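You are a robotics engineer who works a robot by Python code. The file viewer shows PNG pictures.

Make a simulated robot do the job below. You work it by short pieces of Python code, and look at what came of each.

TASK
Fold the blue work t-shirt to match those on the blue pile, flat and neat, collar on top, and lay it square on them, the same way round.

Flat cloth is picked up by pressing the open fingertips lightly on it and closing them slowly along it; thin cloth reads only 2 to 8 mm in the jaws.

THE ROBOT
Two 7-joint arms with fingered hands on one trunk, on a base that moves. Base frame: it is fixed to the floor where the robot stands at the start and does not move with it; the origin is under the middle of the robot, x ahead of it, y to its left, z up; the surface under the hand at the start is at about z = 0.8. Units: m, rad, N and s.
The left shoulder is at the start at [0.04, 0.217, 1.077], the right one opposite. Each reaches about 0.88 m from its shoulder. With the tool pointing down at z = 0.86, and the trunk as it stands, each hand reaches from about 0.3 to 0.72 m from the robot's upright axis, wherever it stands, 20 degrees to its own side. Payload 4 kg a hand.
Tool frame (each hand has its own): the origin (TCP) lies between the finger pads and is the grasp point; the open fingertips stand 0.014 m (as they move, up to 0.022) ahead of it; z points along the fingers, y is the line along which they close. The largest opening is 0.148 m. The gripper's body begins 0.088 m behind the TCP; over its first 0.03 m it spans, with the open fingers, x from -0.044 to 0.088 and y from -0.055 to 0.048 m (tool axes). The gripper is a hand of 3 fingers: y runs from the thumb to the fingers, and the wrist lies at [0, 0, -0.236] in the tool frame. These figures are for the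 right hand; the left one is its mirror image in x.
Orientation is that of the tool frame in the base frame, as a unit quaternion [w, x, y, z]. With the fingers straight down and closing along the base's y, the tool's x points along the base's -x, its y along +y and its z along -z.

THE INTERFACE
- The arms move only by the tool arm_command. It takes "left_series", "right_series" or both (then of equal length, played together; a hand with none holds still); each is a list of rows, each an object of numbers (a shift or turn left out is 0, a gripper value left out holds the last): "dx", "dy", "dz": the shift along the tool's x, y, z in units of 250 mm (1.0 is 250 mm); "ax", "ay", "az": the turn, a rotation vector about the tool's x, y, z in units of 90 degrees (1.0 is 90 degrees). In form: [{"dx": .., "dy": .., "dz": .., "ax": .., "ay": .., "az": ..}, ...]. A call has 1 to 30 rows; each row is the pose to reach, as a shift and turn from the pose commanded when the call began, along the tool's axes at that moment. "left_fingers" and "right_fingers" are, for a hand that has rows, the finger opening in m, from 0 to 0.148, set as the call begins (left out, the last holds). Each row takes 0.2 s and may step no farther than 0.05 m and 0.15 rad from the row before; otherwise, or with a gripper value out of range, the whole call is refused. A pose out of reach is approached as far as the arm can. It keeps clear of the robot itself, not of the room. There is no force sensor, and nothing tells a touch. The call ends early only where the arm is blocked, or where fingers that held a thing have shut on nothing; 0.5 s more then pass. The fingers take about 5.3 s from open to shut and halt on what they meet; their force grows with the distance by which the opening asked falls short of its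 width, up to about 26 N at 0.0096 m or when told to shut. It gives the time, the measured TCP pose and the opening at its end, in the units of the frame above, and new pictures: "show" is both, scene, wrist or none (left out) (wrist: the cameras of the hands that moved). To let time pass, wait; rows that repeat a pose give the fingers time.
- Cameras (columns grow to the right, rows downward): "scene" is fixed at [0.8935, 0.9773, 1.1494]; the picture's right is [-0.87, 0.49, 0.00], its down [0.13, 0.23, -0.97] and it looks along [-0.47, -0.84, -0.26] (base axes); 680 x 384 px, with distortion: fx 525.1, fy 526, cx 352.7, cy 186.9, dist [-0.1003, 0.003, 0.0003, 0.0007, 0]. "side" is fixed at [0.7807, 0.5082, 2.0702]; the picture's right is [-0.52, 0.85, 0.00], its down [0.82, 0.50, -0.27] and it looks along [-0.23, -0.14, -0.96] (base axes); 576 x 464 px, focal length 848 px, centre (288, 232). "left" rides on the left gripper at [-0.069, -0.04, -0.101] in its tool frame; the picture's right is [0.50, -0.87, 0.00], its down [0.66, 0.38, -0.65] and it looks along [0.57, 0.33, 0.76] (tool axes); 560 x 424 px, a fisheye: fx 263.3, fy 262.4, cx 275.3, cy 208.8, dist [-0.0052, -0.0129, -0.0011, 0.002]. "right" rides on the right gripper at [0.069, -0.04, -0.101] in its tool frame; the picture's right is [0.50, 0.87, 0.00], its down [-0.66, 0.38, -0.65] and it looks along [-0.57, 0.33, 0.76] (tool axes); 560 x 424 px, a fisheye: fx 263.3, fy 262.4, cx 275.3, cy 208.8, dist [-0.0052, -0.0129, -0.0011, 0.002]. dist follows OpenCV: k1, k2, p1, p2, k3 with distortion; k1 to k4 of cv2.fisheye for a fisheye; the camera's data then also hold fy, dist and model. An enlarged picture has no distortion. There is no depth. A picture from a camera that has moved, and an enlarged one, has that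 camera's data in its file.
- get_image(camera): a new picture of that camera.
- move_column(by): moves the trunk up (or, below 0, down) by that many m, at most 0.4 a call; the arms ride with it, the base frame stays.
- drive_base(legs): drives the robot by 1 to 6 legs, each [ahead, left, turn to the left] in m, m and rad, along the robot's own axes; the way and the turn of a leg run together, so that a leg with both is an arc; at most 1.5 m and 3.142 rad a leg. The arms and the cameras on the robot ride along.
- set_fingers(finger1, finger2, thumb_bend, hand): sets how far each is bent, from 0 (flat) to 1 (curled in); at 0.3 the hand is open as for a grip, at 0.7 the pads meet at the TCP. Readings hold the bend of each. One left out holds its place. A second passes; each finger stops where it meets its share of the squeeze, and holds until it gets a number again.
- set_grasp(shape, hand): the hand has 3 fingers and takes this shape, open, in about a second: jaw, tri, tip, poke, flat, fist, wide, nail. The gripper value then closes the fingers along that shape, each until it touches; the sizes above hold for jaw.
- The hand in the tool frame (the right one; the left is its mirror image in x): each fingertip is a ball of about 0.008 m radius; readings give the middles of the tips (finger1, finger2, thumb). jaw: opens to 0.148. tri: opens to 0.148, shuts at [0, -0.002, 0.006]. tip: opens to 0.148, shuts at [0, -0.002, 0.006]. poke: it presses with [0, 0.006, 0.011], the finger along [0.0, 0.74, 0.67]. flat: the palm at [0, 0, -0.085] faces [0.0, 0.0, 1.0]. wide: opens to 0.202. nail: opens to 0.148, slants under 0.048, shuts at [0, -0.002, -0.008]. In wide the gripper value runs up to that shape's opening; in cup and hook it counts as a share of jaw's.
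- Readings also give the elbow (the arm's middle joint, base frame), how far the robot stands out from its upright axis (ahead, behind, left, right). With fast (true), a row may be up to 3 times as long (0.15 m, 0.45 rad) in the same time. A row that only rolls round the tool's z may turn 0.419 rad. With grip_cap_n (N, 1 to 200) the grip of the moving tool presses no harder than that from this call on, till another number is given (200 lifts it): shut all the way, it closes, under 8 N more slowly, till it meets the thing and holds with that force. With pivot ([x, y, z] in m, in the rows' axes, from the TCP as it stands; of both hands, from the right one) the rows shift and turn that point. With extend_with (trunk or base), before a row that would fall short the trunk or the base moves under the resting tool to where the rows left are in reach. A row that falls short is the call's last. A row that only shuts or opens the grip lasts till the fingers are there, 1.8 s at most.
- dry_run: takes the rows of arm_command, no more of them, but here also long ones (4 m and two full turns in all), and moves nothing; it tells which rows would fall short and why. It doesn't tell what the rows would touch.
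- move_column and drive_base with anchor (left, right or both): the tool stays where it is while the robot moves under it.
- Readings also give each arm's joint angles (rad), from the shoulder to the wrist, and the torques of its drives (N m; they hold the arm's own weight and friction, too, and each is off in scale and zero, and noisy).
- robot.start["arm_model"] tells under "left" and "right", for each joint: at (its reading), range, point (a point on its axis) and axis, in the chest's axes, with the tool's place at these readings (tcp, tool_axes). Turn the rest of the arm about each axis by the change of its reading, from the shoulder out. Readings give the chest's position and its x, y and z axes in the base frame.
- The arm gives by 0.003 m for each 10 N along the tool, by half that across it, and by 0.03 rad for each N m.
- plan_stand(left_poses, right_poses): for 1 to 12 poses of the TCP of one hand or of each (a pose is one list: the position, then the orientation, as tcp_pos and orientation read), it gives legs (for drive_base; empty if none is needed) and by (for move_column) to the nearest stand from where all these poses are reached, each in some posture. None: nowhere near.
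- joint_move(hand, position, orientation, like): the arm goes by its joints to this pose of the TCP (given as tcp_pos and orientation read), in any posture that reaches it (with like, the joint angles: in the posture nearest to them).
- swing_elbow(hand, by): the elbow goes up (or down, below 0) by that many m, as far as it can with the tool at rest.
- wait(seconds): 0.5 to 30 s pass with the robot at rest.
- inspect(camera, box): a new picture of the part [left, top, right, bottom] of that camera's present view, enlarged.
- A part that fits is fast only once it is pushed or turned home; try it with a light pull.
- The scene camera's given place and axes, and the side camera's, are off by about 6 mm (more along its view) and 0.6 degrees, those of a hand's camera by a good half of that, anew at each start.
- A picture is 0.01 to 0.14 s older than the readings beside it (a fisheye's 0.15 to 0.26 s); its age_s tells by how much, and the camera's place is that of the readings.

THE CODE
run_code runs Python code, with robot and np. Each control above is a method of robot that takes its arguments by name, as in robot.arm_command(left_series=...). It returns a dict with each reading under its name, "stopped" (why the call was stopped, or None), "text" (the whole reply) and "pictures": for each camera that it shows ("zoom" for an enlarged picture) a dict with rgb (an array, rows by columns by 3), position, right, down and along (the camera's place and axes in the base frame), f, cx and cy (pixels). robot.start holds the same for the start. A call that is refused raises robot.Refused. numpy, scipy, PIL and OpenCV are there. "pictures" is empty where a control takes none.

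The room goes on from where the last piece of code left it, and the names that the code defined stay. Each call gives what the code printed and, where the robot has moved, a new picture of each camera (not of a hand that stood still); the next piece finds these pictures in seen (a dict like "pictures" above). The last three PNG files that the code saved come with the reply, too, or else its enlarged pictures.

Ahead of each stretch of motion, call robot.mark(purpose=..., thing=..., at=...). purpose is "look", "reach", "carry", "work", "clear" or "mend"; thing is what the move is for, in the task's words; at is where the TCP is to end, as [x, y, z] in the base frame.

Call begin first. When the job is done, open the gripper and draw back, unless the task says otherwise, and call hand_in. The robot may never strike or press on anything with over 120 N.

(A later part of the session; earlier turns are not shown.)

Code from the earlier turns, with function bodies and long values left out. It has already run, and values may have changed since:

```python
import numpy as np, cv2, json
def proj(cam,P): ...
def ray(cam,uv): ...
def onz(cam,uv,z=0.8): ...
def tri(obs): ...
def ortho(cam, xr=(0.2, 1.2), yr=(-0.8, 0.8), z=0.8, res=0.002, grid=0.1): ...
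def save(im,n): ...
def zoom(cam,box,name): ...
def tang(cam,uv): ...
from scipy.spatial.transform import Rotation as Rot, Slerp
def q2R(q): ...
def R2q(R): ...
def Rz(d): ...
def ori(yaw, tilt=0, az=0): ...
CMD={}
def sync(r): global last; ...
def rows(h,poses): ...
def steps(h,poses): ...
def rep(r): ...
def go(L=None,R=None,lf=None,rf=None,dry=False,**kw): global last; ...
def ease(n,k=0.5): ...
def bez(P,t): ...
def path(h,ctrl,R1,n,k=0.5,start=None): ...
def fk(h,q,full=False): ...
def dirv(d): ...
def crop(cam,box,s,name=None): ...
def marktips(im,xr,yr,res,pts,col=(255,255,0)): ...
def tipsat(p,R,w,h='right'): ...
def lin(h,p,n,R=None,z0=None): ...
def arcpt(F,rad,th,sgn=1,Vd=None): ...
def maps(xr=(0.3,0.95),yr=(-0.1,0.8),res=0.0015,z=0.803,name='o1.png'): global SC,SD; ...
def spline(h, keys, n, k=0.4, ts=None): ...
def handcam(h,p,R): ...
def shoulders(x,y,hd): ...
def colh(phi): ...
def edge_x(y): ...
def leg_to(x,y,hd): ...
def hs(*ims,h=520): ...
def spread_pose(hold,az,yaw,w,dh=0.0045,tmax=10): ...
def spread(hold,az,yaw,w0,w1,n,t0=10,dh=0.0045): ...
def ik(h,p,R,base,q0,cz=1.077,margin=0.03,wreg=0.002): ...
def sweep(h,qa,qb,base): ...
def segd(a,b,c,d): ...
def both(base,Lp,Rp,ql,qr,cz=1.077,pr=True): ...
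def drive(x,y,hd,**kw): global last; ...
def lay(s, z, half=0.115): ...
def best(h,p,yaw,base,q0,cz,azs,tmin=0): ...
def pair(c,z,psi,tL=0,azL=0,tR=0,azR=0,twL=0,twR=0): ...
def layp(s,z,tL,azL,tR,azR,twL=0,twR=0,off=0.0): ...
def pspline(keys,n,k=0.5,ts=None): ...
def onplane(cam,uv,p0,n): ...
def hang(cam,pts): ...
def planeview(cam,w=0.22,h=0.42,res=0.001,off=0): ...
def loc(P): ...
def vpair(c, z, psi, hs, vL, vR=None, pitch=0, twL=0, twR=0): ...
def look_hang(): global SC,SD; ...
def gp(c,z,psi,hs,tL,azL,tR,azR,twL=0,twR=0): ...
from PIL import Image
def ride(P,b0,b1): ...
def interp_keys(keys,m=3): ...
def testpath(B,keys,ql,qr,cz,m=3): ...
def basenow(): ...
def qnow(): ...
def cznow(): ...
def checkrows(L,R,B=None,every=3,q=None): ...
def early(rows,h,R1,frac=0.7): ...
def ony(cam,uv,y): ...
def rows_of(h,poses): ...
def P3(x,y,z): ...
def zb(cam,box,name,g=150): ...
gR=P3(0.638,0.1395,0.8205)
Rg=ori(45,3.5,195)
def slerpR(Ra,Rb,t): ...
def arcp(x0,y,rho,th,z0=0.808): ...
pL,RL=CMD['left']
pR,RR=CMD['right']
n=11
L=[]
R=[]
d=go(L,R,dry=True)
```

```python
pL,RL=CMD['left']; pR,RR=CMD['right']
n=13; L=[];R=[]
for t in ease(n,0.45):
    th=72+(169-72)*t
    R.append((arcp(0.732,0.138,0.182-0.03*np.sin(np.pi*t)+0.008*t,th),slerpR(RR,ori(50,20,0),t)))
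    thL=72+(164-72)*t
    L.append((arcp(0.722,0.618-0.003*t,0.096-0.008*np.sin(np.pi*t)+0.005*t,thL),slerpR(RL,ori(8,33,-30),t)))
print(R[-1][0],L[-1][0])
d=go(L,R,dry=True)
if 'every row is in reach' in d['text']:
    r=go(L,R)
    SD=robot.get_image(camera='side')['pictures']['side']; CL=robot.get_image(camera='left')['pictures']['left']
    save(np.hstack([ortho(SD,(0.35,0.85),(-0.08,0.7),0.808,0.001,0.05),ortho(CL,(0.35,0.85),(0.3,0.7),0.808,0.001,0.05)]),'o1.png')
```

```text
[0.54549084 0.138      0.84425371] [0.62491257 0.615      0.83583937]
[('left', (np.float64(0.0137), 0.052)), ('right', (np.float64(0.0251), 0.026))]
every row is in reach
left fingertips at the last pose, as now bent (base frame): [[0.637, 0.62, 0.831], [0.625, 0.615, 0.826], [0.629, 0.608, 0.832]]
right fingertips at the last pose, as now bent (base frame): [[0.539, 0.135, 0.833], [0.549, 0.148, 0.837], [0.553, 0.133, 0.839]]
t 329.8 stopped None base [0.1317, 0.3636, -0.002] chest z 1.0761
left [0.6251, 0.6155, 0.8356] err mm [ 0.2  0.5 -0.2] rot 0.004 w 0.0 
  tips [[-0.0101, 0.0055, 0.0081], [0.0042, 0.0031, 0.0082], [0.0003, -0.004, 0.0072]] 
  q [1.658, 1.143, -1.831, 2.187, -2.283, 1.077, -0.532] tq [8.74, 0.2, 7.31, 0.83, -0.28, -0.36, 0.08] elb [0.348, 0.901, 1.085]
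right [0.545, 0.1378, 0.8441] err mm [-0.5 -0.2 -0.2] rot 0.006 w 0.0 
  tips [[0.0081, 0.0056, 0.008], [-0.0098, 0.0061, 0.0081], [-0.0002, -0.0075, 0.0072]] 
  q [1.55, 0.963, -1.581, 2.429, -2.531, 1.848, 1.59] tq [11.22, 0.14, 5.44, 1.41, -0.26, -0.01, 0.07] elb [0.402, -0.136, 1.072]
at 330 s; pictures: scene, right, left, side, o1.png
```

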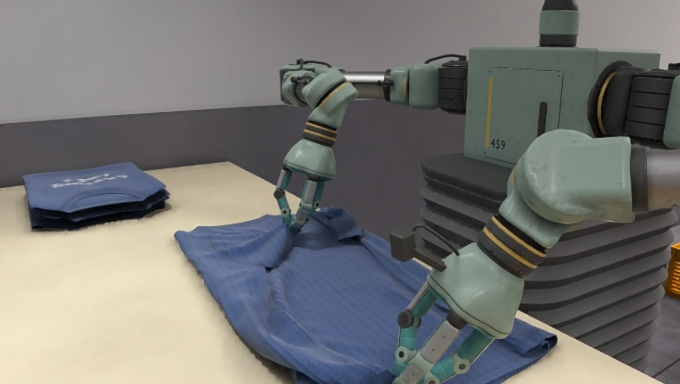

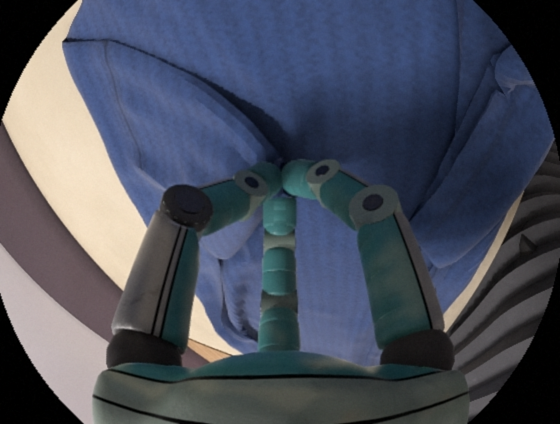

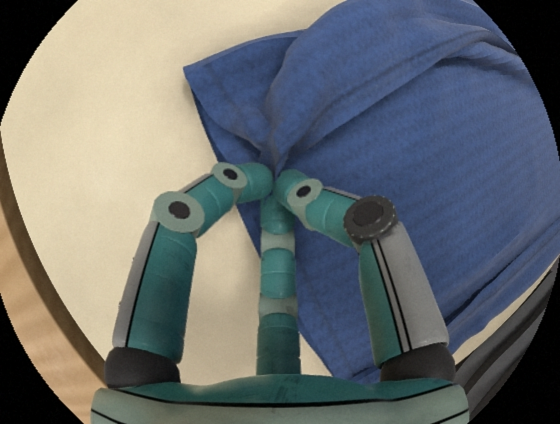

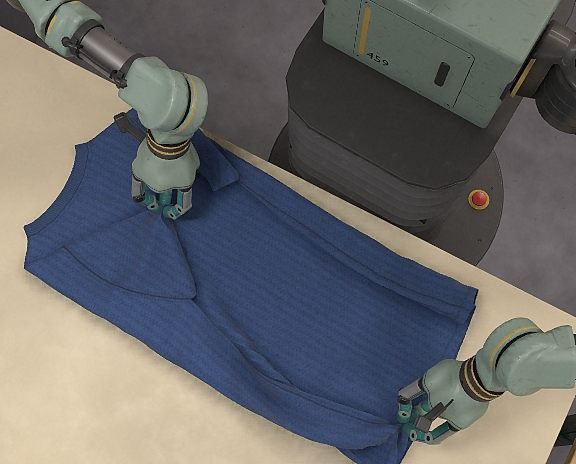

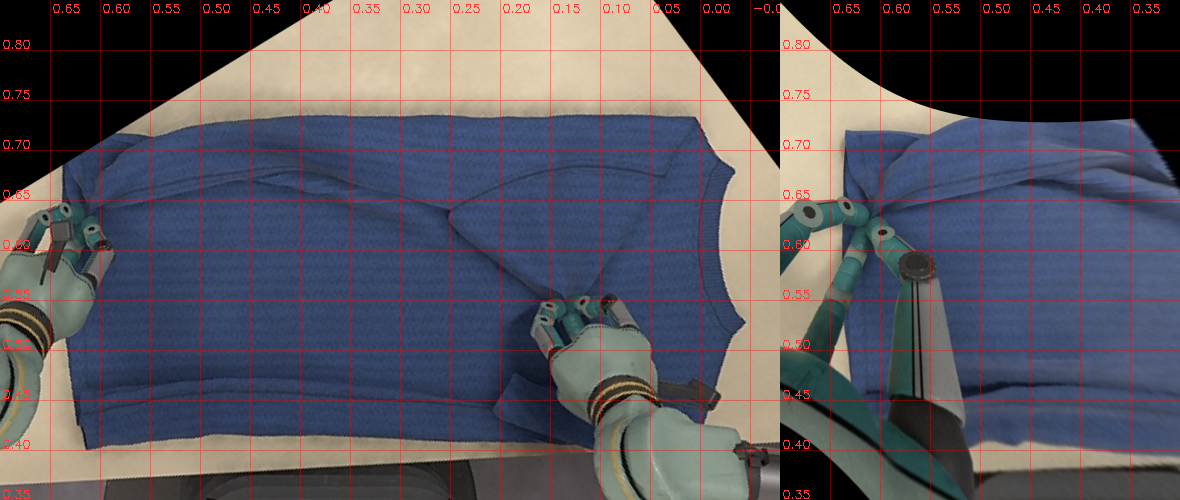

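```python
pL,RL=CMD['left']; pR,RR=CMD['right']
L=path('left',[P3(0.624,0.626,0.832)],RL,5,0.45)
R=path('right',[P3(0.543,0.134,0.834)],RR,5,0.45)
r=go(L,R)
SD=robot.get_image(camera='side')['pictures']['side']; CL=robot.get_image(camera='left')['pictures']['left']
save(np.hstack([ortho(SD,(0.35,0.85),(-0.08,0.7),0.808,0.001,0.05),ortho(CL,(0.35,0.85),(0.3,0.7),0.808,0.001,0.05)]),'o1.png')
z=zb('scene',[165,200,440,384],'z1.png')
```

```text
t 331.5 stopped None base [0.1317, 0.3636, -0.002] chest z 1.0761
left [0.6239, 0.6269, 0.832] err mm [-0.1  0.9  0. ] rot 0.004 w 0.0 
  tips [[-0.0101, 0.0055, 0.0081], [0.0042, 0.0031, 0.0082], [0.0003, -0.004, 0.0072]] 
  q [1.651, 1.173, -1.833, 2.176, -2.264, 1.058, -0.569] tq [9.24, 0.13, 7.5, 0.24, -0.07, -0.29, 0.03] elb [0.338, 0.906, 1.083]
right [0.5428, 0.1333, 0.8335] err mm [-0.2 -0.7 -0.5] rot 0.005 w 0.0 
  tips [[0.0081, 0.0056, 0.008], [-0.0098, 0.0061, 0.0081], [-0.0002, -0.0075, 0.0072]] 
  q [1.524, 0.977, -1.597, 2.438, -2.569, 1.834, 1.597] tq [11.32, -0.07, 5.56, 0.94, -0.27, -0.12, 0.0] elb [0.398, -0.139, 1.065]
z1.png {'position': array([0.894, 0.977, 1.149]), 'right': array([-0.872,  0.489,  0.   ]), 'down': array([ 0.127,  0.227, -0.966]), 'along': array([-0.472, -0.842, -0.261]), 'f': np.float64(1066.9), 'cx': np.float64(446.2), 'cy': np.float64(-26.7), 'age_s': np.float64(0.132), 'rgb': (385, 680, 3)}
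at 332 s; pictures: scene, right, left, side, o1.png, z1.png
```

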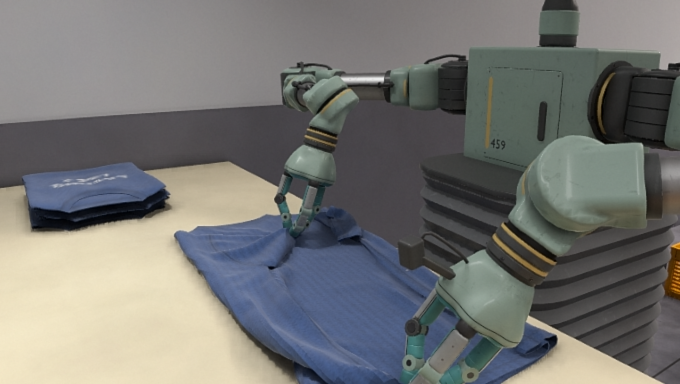

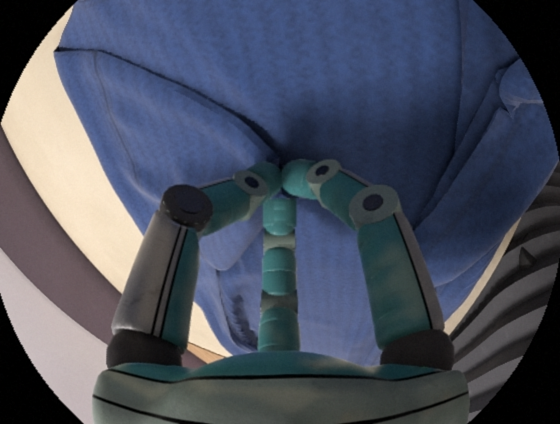

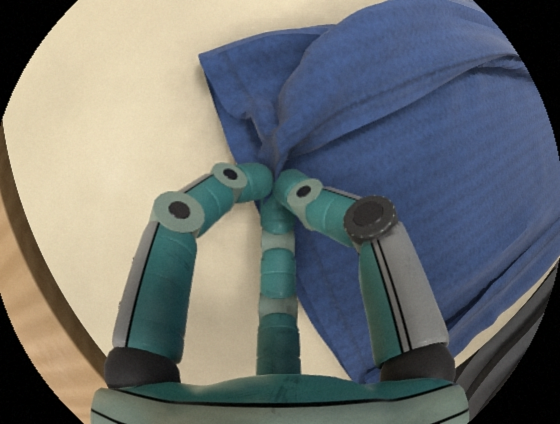

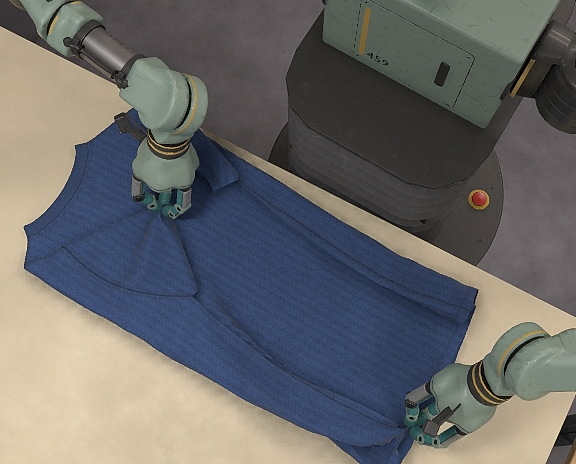

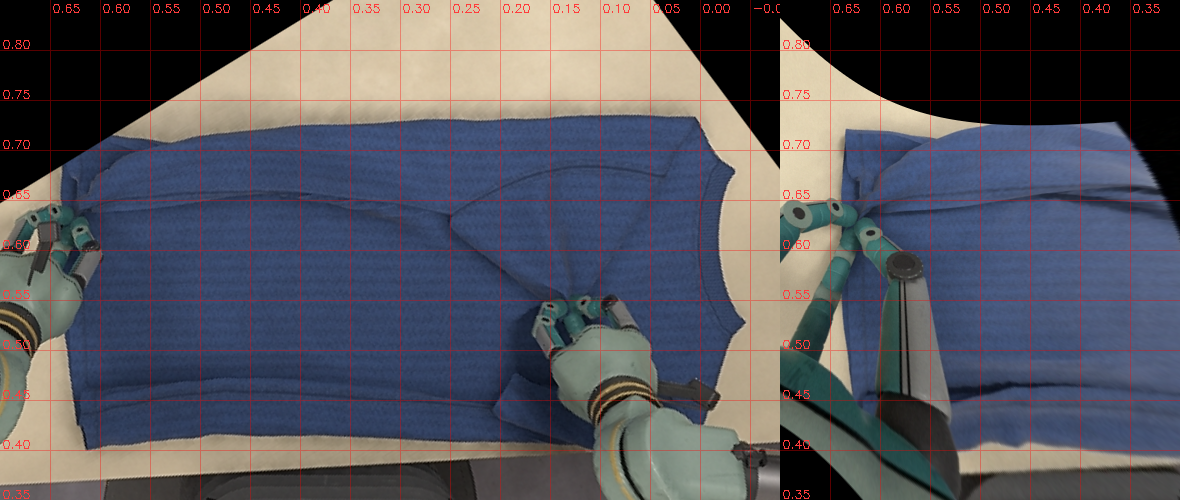

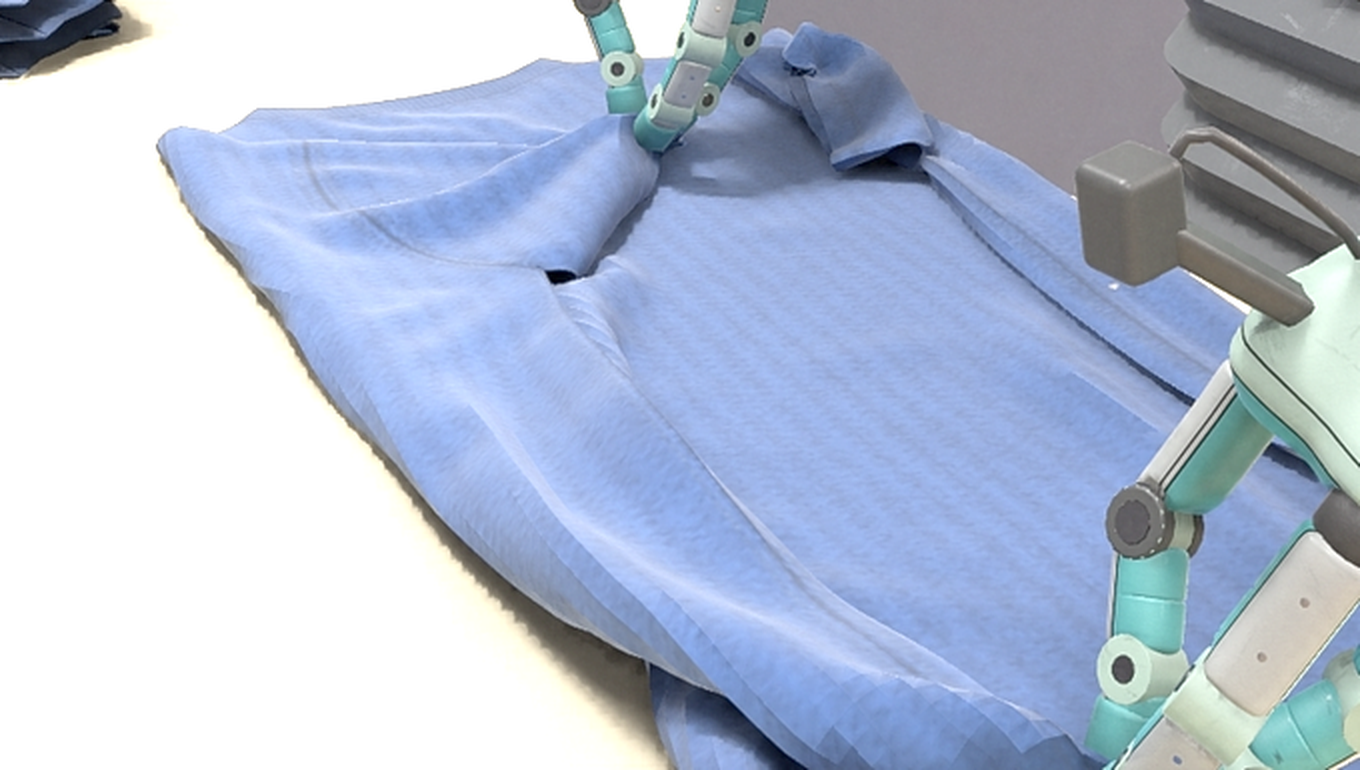

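```python
robot.mark(purpose='reach',thing='near side of the blue work t-shirt',at=[0.44,0.60,0.88])
pL,RL=CMD['left']; pR,RR=CMD['right']
sL=(pL+[-0.002,0.002,0.008],RL); sR=(pR+[-0.002,0,0.006],RR)
L=[(pL+[0,0,0.002],RL),(pL+[-0.001,0.001,0.005],RL),sL]+path('left',[pL+[-0.03,0.02,0.07],P3(0.50,0.62,0.915),P3(0.445,0.605,0.89)],ori(30,6,180),13,0.4,start=sL)
R=[(pR+[0,0,0.001],RR),(pR+[-0.001,0,0.003],RR),sR]+path('right',[pR+[-0.02,0,0.07],P3(0.47,0.09,0.915),P3(0.432,0.072,0.895)],ori(68,10,180),13,0.4,start=sR)
d=go(L,R,dry=True)
if 'every row is in reach' in d['text']:
    r=go(L,R,0.04,0.044)
    SD=robot.get_image(camera='side')['pictures']['side']; CL=robot.get_image(camera='left')['pictures']['left']; CR=robot.get_image(camera='right')['pictures']['right']
    save(ortho(SD,(0.35,0.85),(-0.08,0.7),0.808,0.0008,0.05),'o1.png')
    z=zb('scene',[165,200,440,384],'z1.png')
```

```text
[('left', (np.float64(0.0195), 0.071)), ('right', (np.float64(0.0141), 0.056))]
every row is in reach
left fingertips at the last pose, as now bent (base frame): [[0.45, 0.615, 0.881], [0.439, 0.606, 0.883], [0.447, 0.601, 0.883]]
right fingertips at the last pose, as now bent (base frame): [[0.422, 0.066, 0.888], [0.428, 0.082, 0.887], [0.437, 0.069, 0.887]]
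t 336.5 stopped None base [0.1317, 0.3636, -0.002] chest z 1.0756
left [0.4447, 0.6057, 0.89] err mm [-0.3  0.7  0. ] rot 0.007 w 0.0406 
  tips [[-0.0242, 0.0134, 0.0064], [0.0234, 0.0137, 0.006], [0.0006, -0.0281, 0.006]] 
  q [1.93, 0.993, -1.812, 2.402, -1.864, 1.808, -0.246] tq [8.97, -1.45, 6.0, -1.7, 0.16, -0.05, 0.01] elb [0.382, 0.87, 1.149]
right [0.4321, 0.0709, 0.8944] err mm [ 0.1 -1.1 -0.6] rot 0.003 w 0.0433 
  tips [[0.0264, 0.0145, 0.0065], [-0.026, 0.0148, 0.0063], [-0.0012, -0.0301, 0.0064]] 
  q [1.763, 1.162, -1.595, 2.353, -1.955, 2.077, 0.888] tq [9.63, -2.71, 5.32, -0.52, 0.09, 0.2, -0.04] elb [0.339, -0.176, 1.109]
z1.png {'position': array([0.894, 0.977, 1.149]), 'right': array([-0.872,  0.489,  0.   ]), 'down': array([ 0.127,  0.227, -0.966]), 'along': array([-0.472, -0.842, -0.261]), 'f': np.float64(1066.9), 'cx': np.float64(446.2), 'cy': np.float64(-26.7), 'age_s': np.float64(0.14), 'rgb': (385, 680, 3)}
at 336 s; pictures: scene, right, left, side, o1.png, z1.png
```

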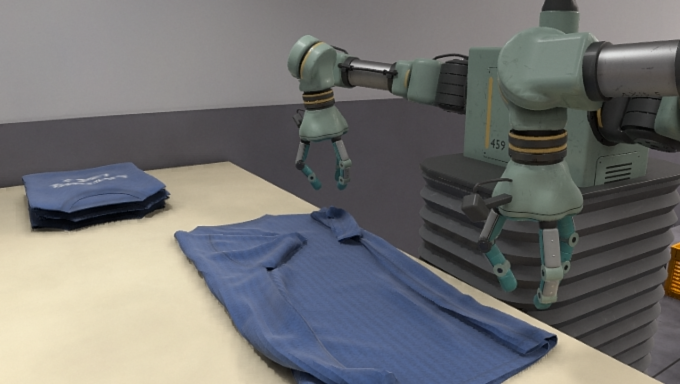

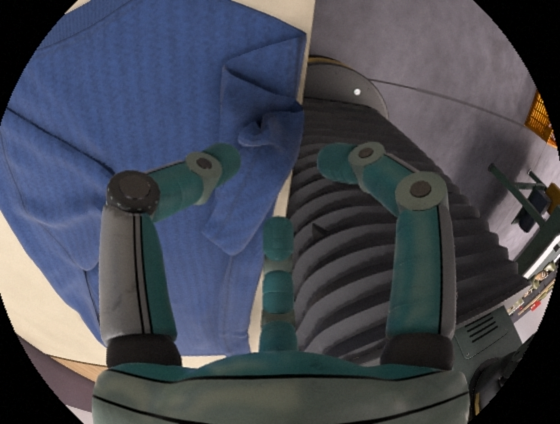

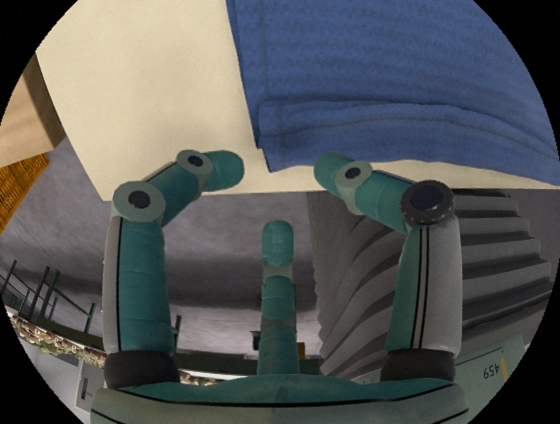

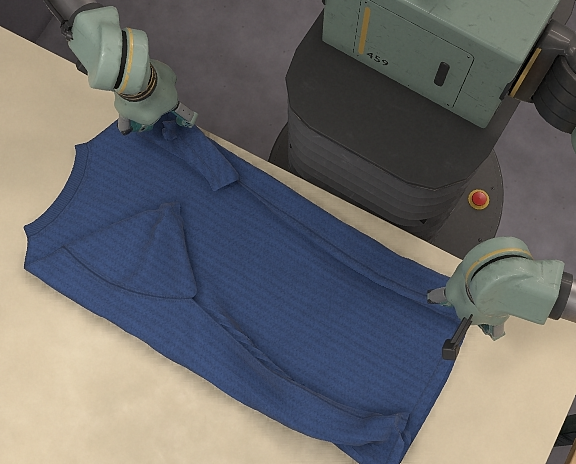

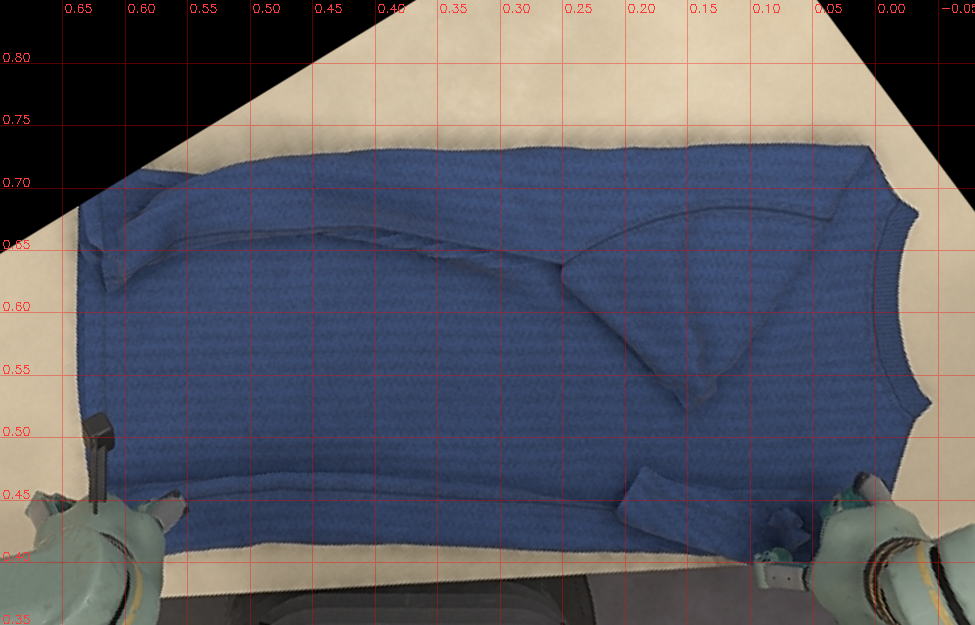

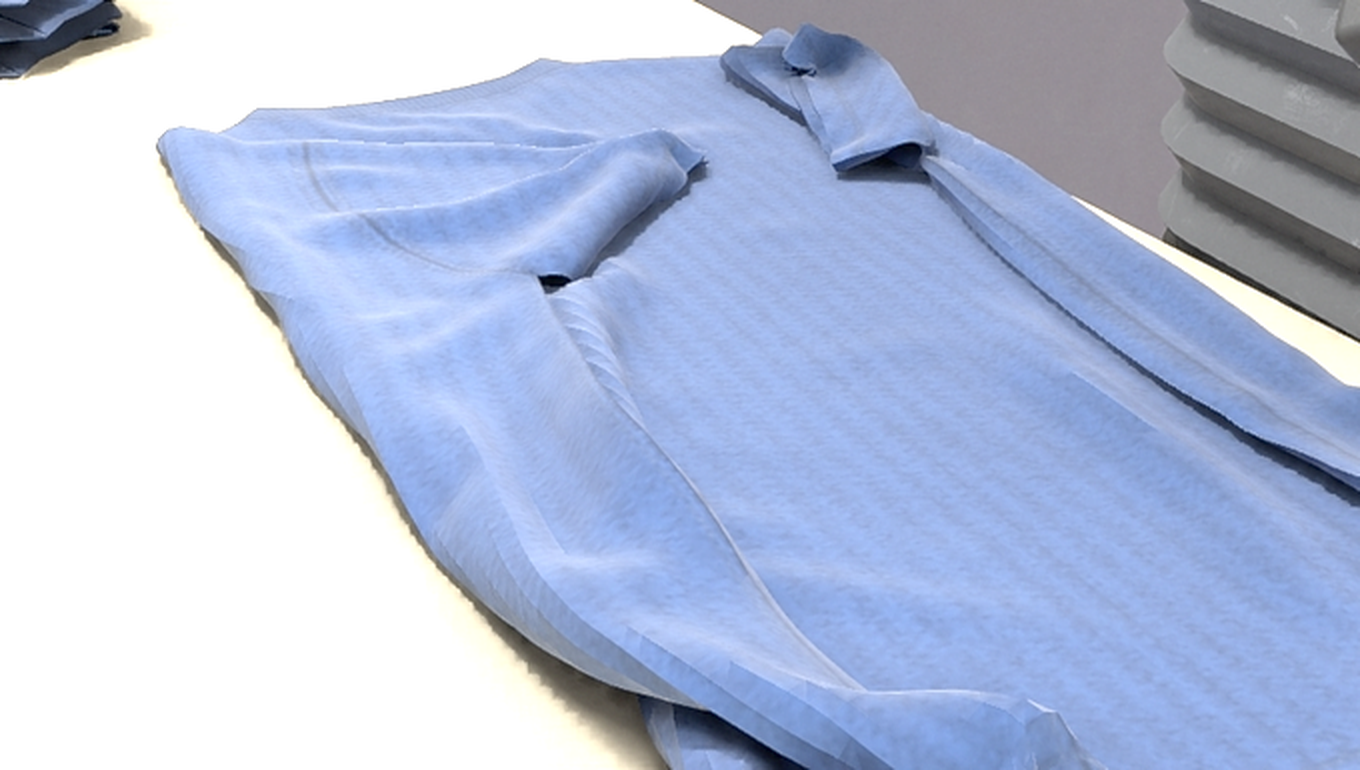

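```python
ZR=zb('right',[200,50,330,180],'z1.png'); ZL=zb('left',[230,70,350,190],'z2.png')
ZS=zoom('scene',[295,190,385,250],'tmp.png')
save(np.hstack([ortho(CL,(0.37,0.53),(0.52,0.68),0.812,0.0003,0.02),ortho(CR,(0.37,0.53),(-0.02,0.14),0.83,0.0003,0.02)]),'o1.png')
im=ZS['rgb'].astype(float); Image.fromarray((255*np.clip(im/150,0,1)**0.8).astype(np.uint8)).save('tmp.png')
```

```text
z1.png {'position': array([ 0.46 , -0.008,  0.992]), 'right': array([-0.976, -0.136,  0.173]), 'down': array([0.012, 0.75 , 0.662]), 'along': array([-0.22 ,  0.648, -0.73 ]), 'f': np.float64(918.1), 'cx': np.float64(324.4), 'cy': np.float64(661.1), 'age_s': np.float64(0.215), 'rgb': (560, 560, 3)}
z2.png {'position': array([0.534, 0.605, 0.982]), 'right': array([-0.002, -1.   , -0.004]), 'down': array([-0.685, -0.001,  0.728]), 'along': array([-0.728,  0.004, -0.685]), 'f': np.float64(1048.5), 'cx': np.float64(210.6), 'cy': np.float64(635.1), 'age_s': np.float64(0.185), 'rgb': (560, 560, 3)}
tmp.png {'position': array([0.894, 0.977, 1.149]), 'right': array([-0.872,  0.489,  0.   ]), 'down': array([ 0.127,  0.227, -0.966]), 'along': array([-0.472, -0.842, -0.261]), 'f': np.float64(3366.3), 'cx': np.float64(421.8), 'cy': np.float64(-20.2), 'age_s': np.float64(0.14), 'rgb': (385, 680, 3)}
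at 336 s; pictures: z2.png, o1.png, tmp.png
```

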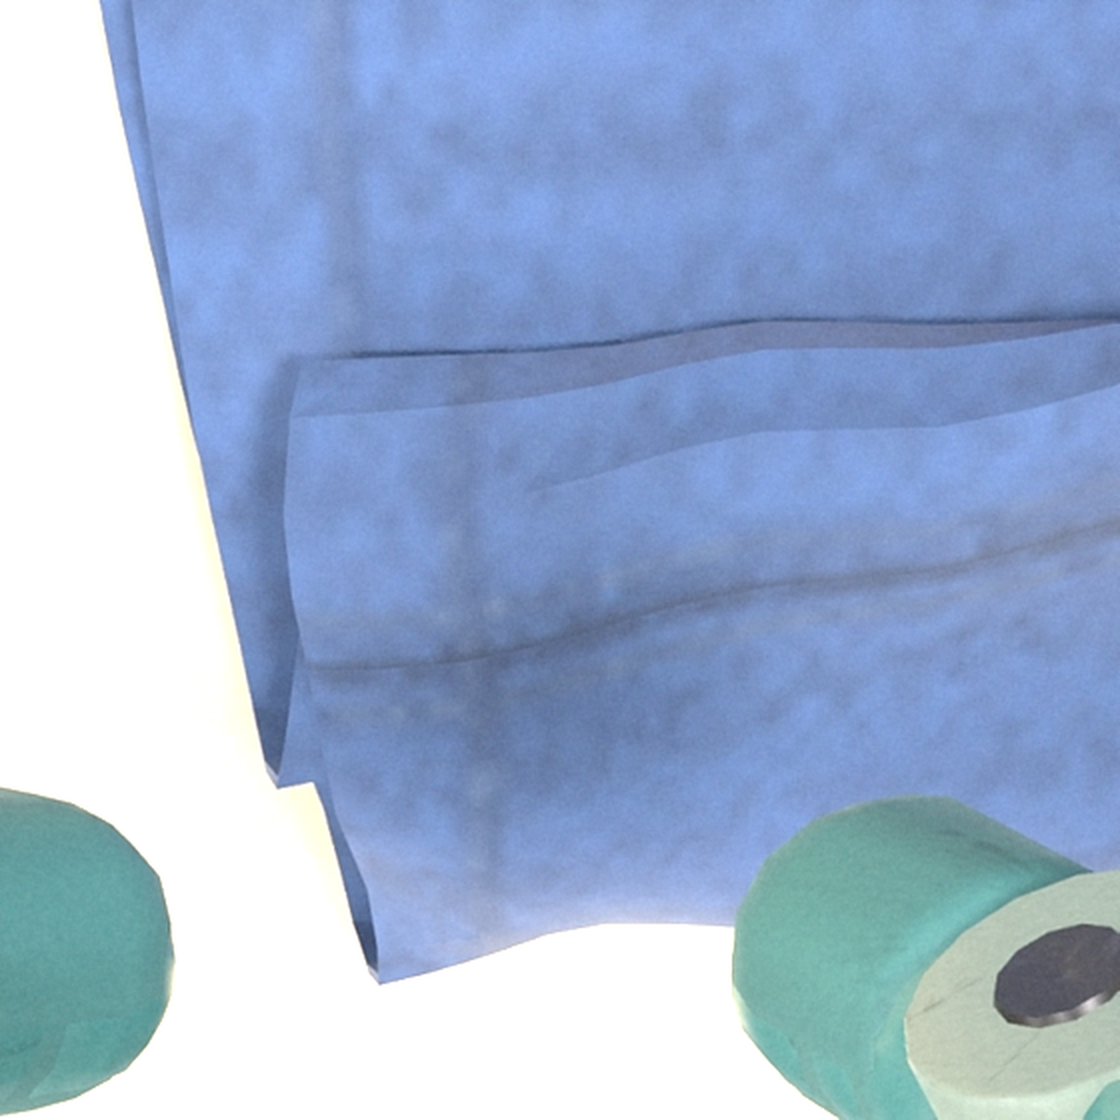

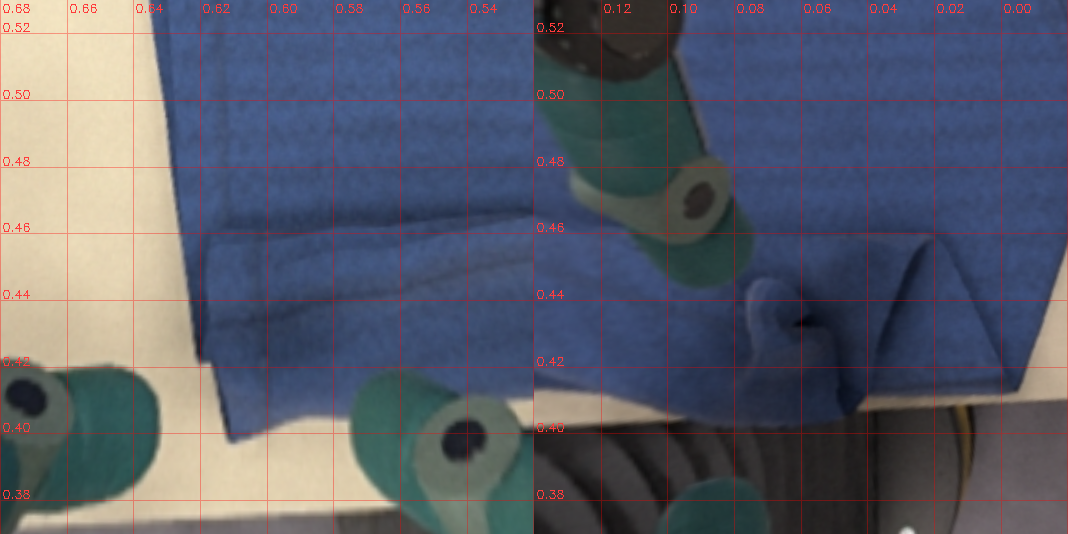

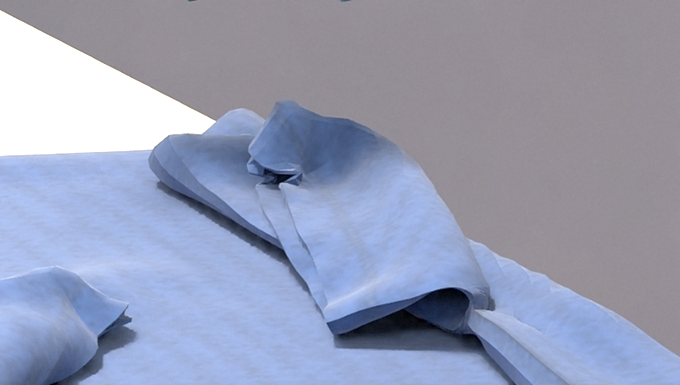

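View z1.png

```text
The path z1.png is not an absolute path, it should start with `/`. Maybe you meant /z1.png?
```

```python
im=ZR['rgb'].astype(float); Image.fromarray((255*np.clip(im/110,0,1)**0.8).astype(np.uint8)).resize((1120,1120),Image.LANCZOS).save('z1.png')
for p in [(0.443,0.068,0.83),(0.435,0.066,0.84),(0.43,0.068,0.85)]:
    print(p,(proj(ZR,np.array(p))*2).round(),proj(ZS,np.array(p)).round())
```

```text
(0.443, 0.068, 0.83) [419. 788.] [259. 120.]
(0.435, 0.066, 0.84) [519. 822.] [278.  85.]
(0.43, 0.068, 0.85) [588. 899.] [295.  54.]
at 336 s; pictures: z1.png
```

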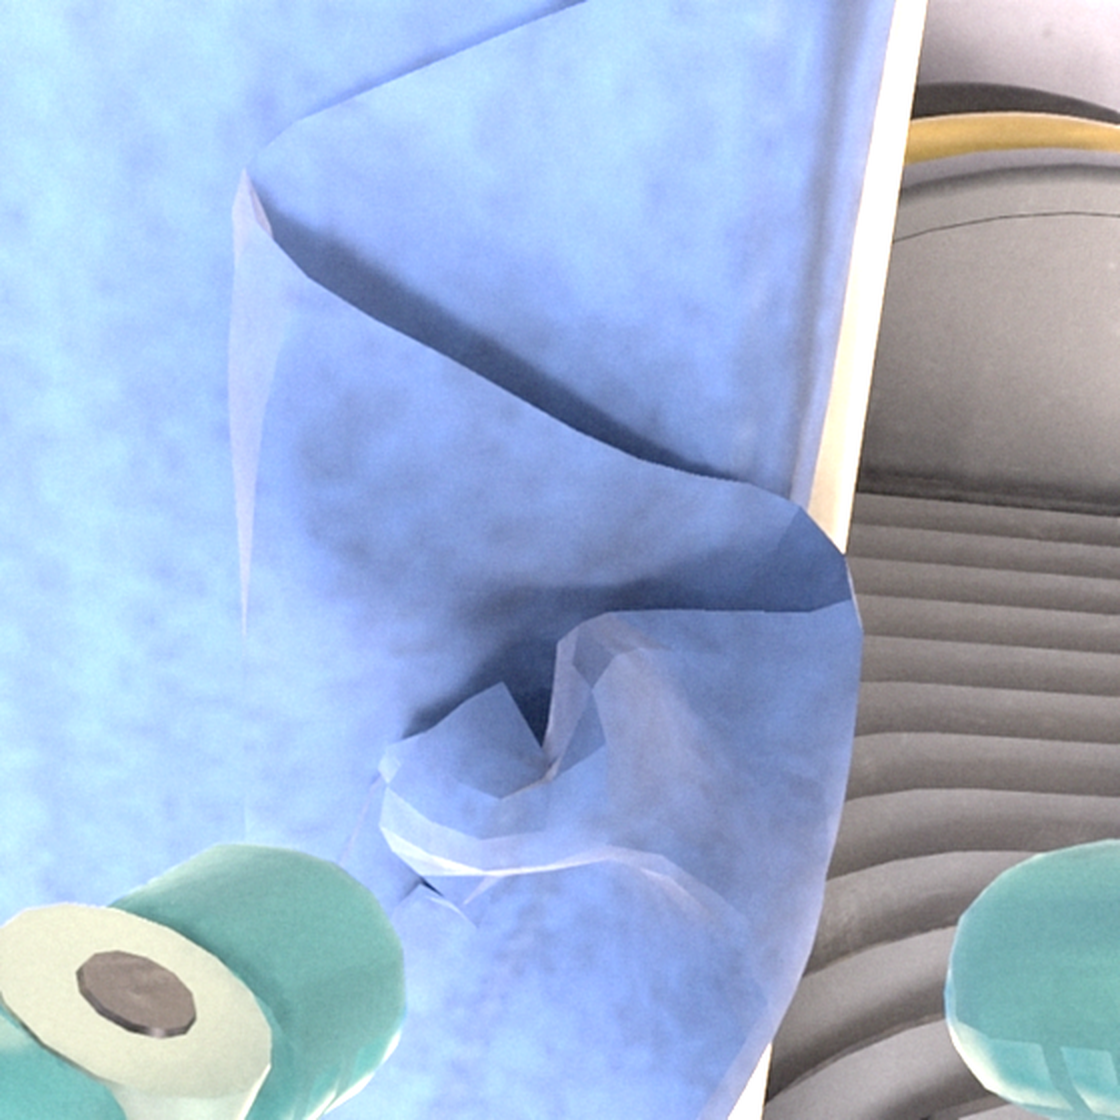

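```python
gL=P3(0.433,0.611,0.8205); RgL=ori(60,4,180); gR=P3(0.432,0.068,0.8325); RgR=ori(68,8,180)
L=early(path('left',[gL+[0.003,0,0.035],gL],RgL,8,0.45),'left',RgL,0.65)
R=path('right',[gR+[0,0,0.03],gR],RgR,8,0.45)
d=go(L,R,dry=True)
if 'every row is in reach' in d['text']:
    r=go(L,R,0.04,0.036)
    r=go([(gL,RgL)]*3,[(gR,RgR)]*3,0.0,0.0)
    ZR=zb('right',[205,100,345,240],'z1.png',110); ZL=zb('left',[205,100,345,240],'z2.png')
```

```text
[('left', (np.float64(0.0107), 0.123)), ('right', (np.float64(0.0095), 0.005))]
every row is in reach
left fingertips at the last pose, as now bent (base frame): [[0.433, 0.639, 0.815], [0.409, 0.597, 0.816], [0.457, 0.597, 0.813]]
right fingertips at the last pose, as now bent (base frame): [[0.408, 0.049, 0.829], [0.427, 0.097, 0.827], [0.459, 0.056, 0.822]]
t 338.5 stopped None base [0.1317, 0.3636, -0.002] chest z 1.0755
left [0.4331, 0.6118, 0.8211] err mm [0.1 0.8 0.6] rot 0.007 w 0.0406 
  tips [[-0.0242, 0.0134, 0.0064], [0.0234, 0.0137, 0.006], [0.0006, -0.0281, 0.006]] 
  q [1.74, 1.031, -1.862, 2.477, -2.086, 1.71, 0.375] tq [7.95, -1.11, 5.14, 0.09, 0.09, -0.06, 0.02] elb [0.38, 0.879, 1.104]
right [0.4323, 0.0675, 0.8321] err mm [ 0.3 -0.5 -0.4] rot 0.005 w 0.0359 
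  tips [[0.0218, 0.0132, 0.0064], [-0.0236, 0.0134, 0.0065], [-0.0001, -0.0262, 0.0062]] 
  q [1.602, 1.189, -1.646, 2.388, -2.087, 1.923, 0.956] tq [8.92, -0.61, 5.44, 1.18, 0.03, 0.09, 0.06] elb [0.333, -0.18, 1.079]
t 341.1 stopped None base [0.1317, 0.3636, -0.002] chest z 1.0755
left [0.4328, 0.6111, 0.821] err mm [-0.2  0.1  0.5] rot 0.002 w 0.0 
  tips [[-0.0066, 0.0038, 0.0076], [0.008, 0.0055, 0.0074], [0.0003, -0.009, 0.0077]] 
  q [1.738, 1.031, -1.861, 2.478, -2.086, 1.71, 0.384] tq [8.7, -1.2, 5.49, 0.06, 0.22, 0.15, -0.09] elb [0.381, 0.8791, 1.103]
right [0.4323, 0.0675, 0.832] err mm [ 0.3 -0.5 -0.5] rot 0.005 w 0.0 
  tips [[0.0072, 0.0048, 0.008], [-0.0104, 0.0061, 0.0077], [-0.0003, -0.0074, 0.0071]] 
  q [1.602, 1.189, -1.646, 2.388, -2.087, 1.923, 0.958] tq [9.43, -0.68, 5.51, 0.81, 0.11, 0.24, 0.04] elb [0.333, -0.18, 1.079]
z1.png {'position': array([ 0.458, -0.012,  0.93 ]), 'right': array([-0.98 , -0.139,  0.144]), 'down': array([-0.009,  0.749,  0.663]), 'along': array([-0.2  ,  0.648, -0.735]), 'f': np.float64(964.5), 'cx': np.float64(281.3), 'cy': np.float64(439.3), 'age_s': np.float64(0.22), 'rgb': (560, 560, 3)}
z2.png {'position': array([0.509, 0.651, 0.916]), 'right': array([ 0.499, -0.866, -0.036]), 'down': array([-0.604, -0.378,  0.702]), 'along': array([-0.621, -0.328, -0.712]), 'f': np.float64(964.5), 'cx': np.float64(281.3), 'cy': np.float64(439.3), 'age_s': np.float64(0.191), 'rgb': (560, 560, 3)}
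at 341 s; pictures: scene, right, left, side, z1.png, z2.png
```

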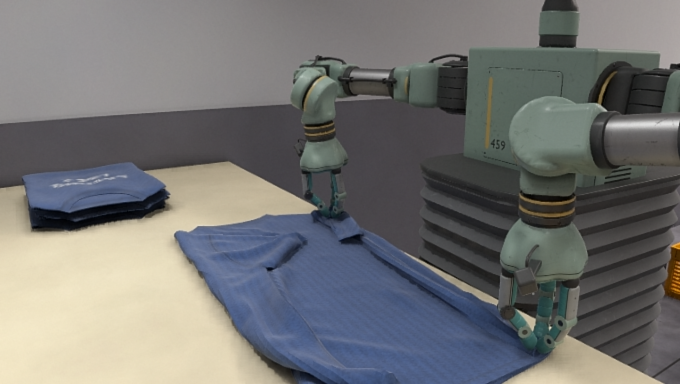

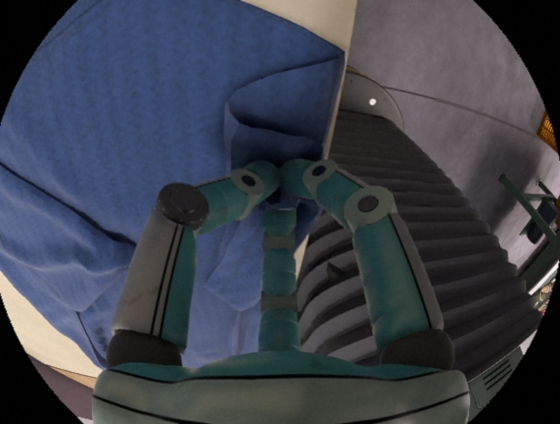

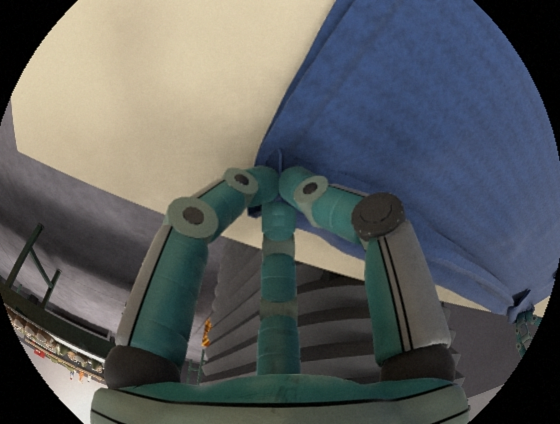

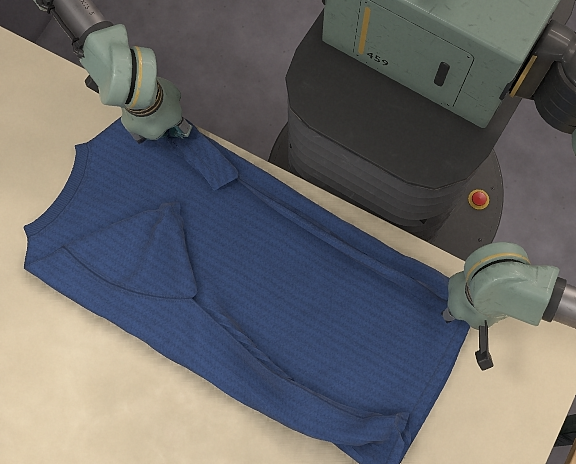

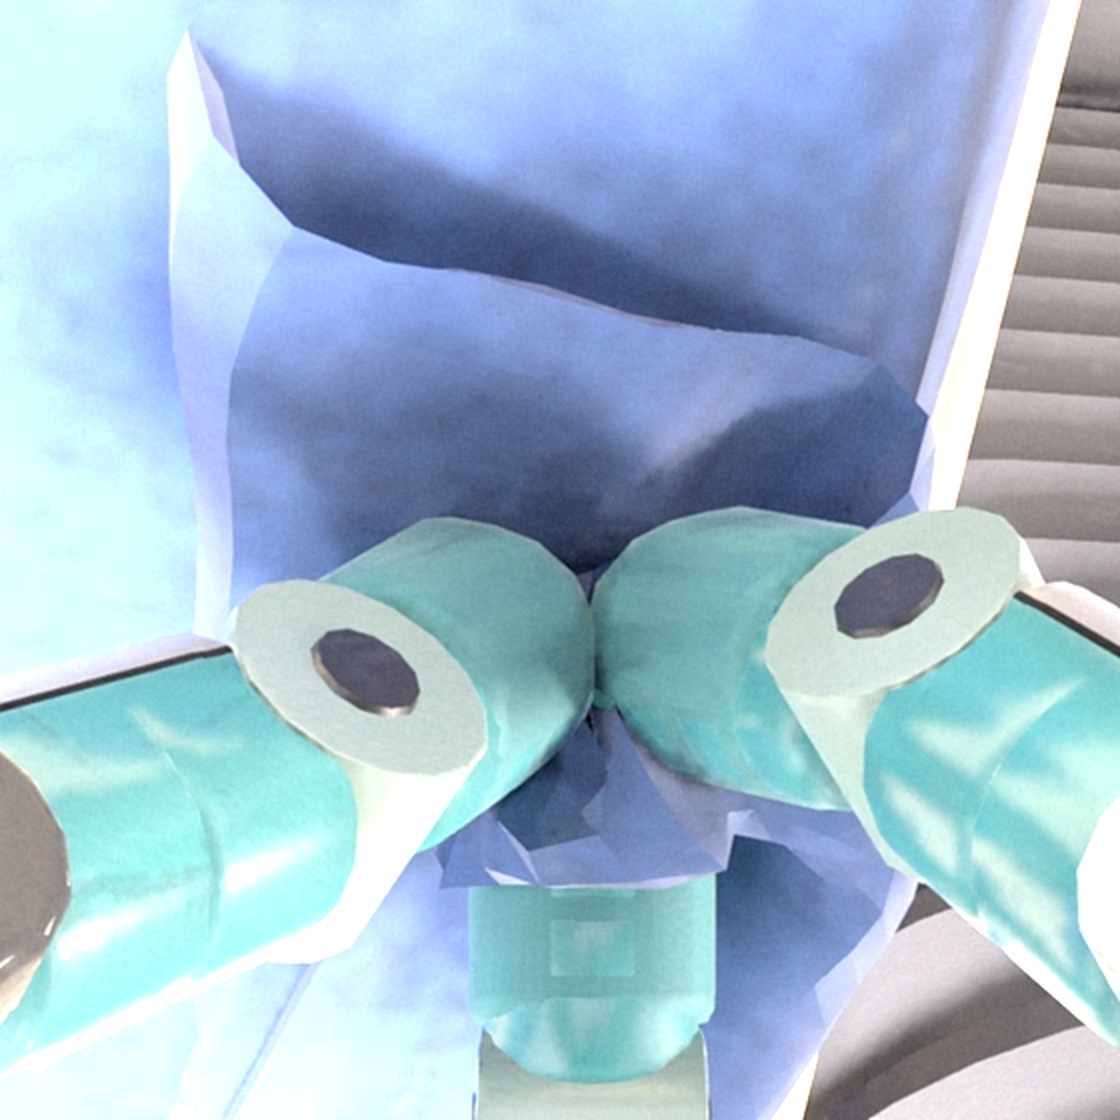

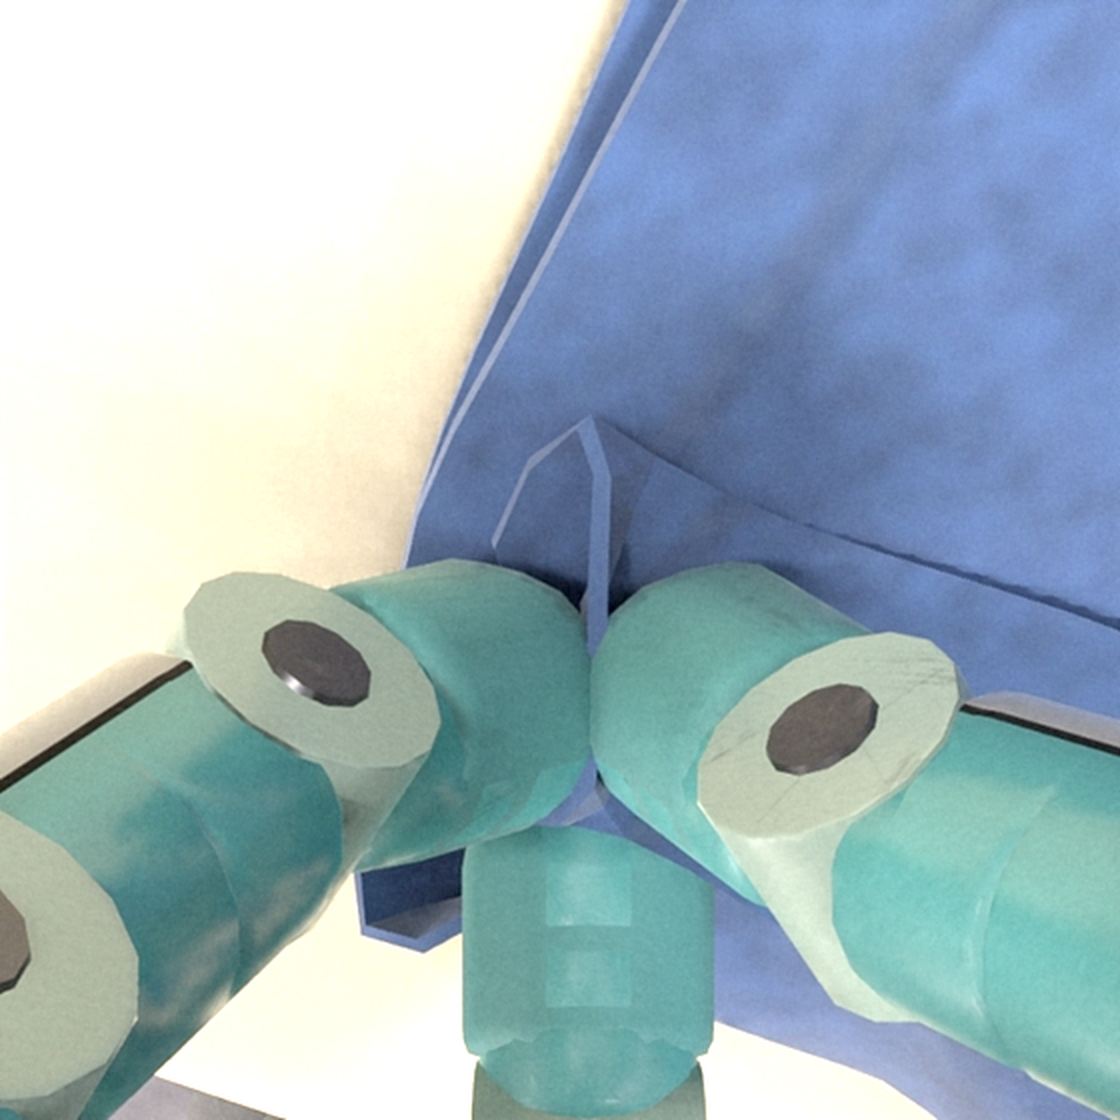

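```python
robot.mark(purpose='work',thing='near side of the blue work t-shirt',at=[0.66,0.122,0.85])
R=path('right',[gR+[0.003,0.01,0.07],P3(0.46,0.11,0.95),P3(0.51,0.120,0.965)],ori(66,10,180),9,0.45)
L=path('left',[gL+[0.002,0,0.035],P3(0.448,0.611,0.878),P3(0.475,0.612,0.886)],ori(60,10,180),9,0.45)
d=go(L,R,dry=True)
if 'every row is in reach' in d['text']:
    r=go(L,R)
```

```text
[('left', (np.float64(0.011), 0.014)), ('right', (np.float64(0.0235), 0.007))]
every row is in reach
left fingertips at the last pose, as now bent (base frame): [[0.473, 0.619, 0.878], [0.466, 0.608, 0.88], [0.482, 0.607, 0.878]]
right fingertips at the last pose, as now bent (base frame): [[0.501, 0.115, 0.958], [0.507, 0.131, 0.958], [0.516, 0.116, 0.956]]
t 343.8 stopped None base [0.1317, 0.3636, -0.002] chest z 1.0745
left [0.4746, 0.6125, 0.8861] err mm [-0.4  0.5  0.1] rot 0.003 w 0.0 
  tips [[-0.0066, 0.0038, 0.0076], [0.008, 0.0055, 0.0074], [-0.0001, -0.0086, 0.0072]] 
  q [1.904, 0.962, -1.831, 2.231, -1.84, 1.854, 0.115] tq [9.87, -2.46, 6.5, -2.14, 0.2, 0.11, -0.01] elb [0.393, 0.863, 1.144]
right [0.5101, 0.1199, 0.9643] err mm [ 0.1 -0.1 -0.7] rot 0.005 w 0.0 
  tips [[0.0072, 0.0048, 0.008], [-0.0087, 0.0062, 0.0069], [-0.0003, -0.0074, 0.0071]] 
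  q [1.902, 0.899, -1.59, 2.03, -1.888, 2.189, 0.819] tq [13.46, -3.56, 6.38, -1.01, 0.1, 0.16, 0.06] elb [0.407, -0.12, 1.156]
at 344 s; pictures: scene, right, left, side
```

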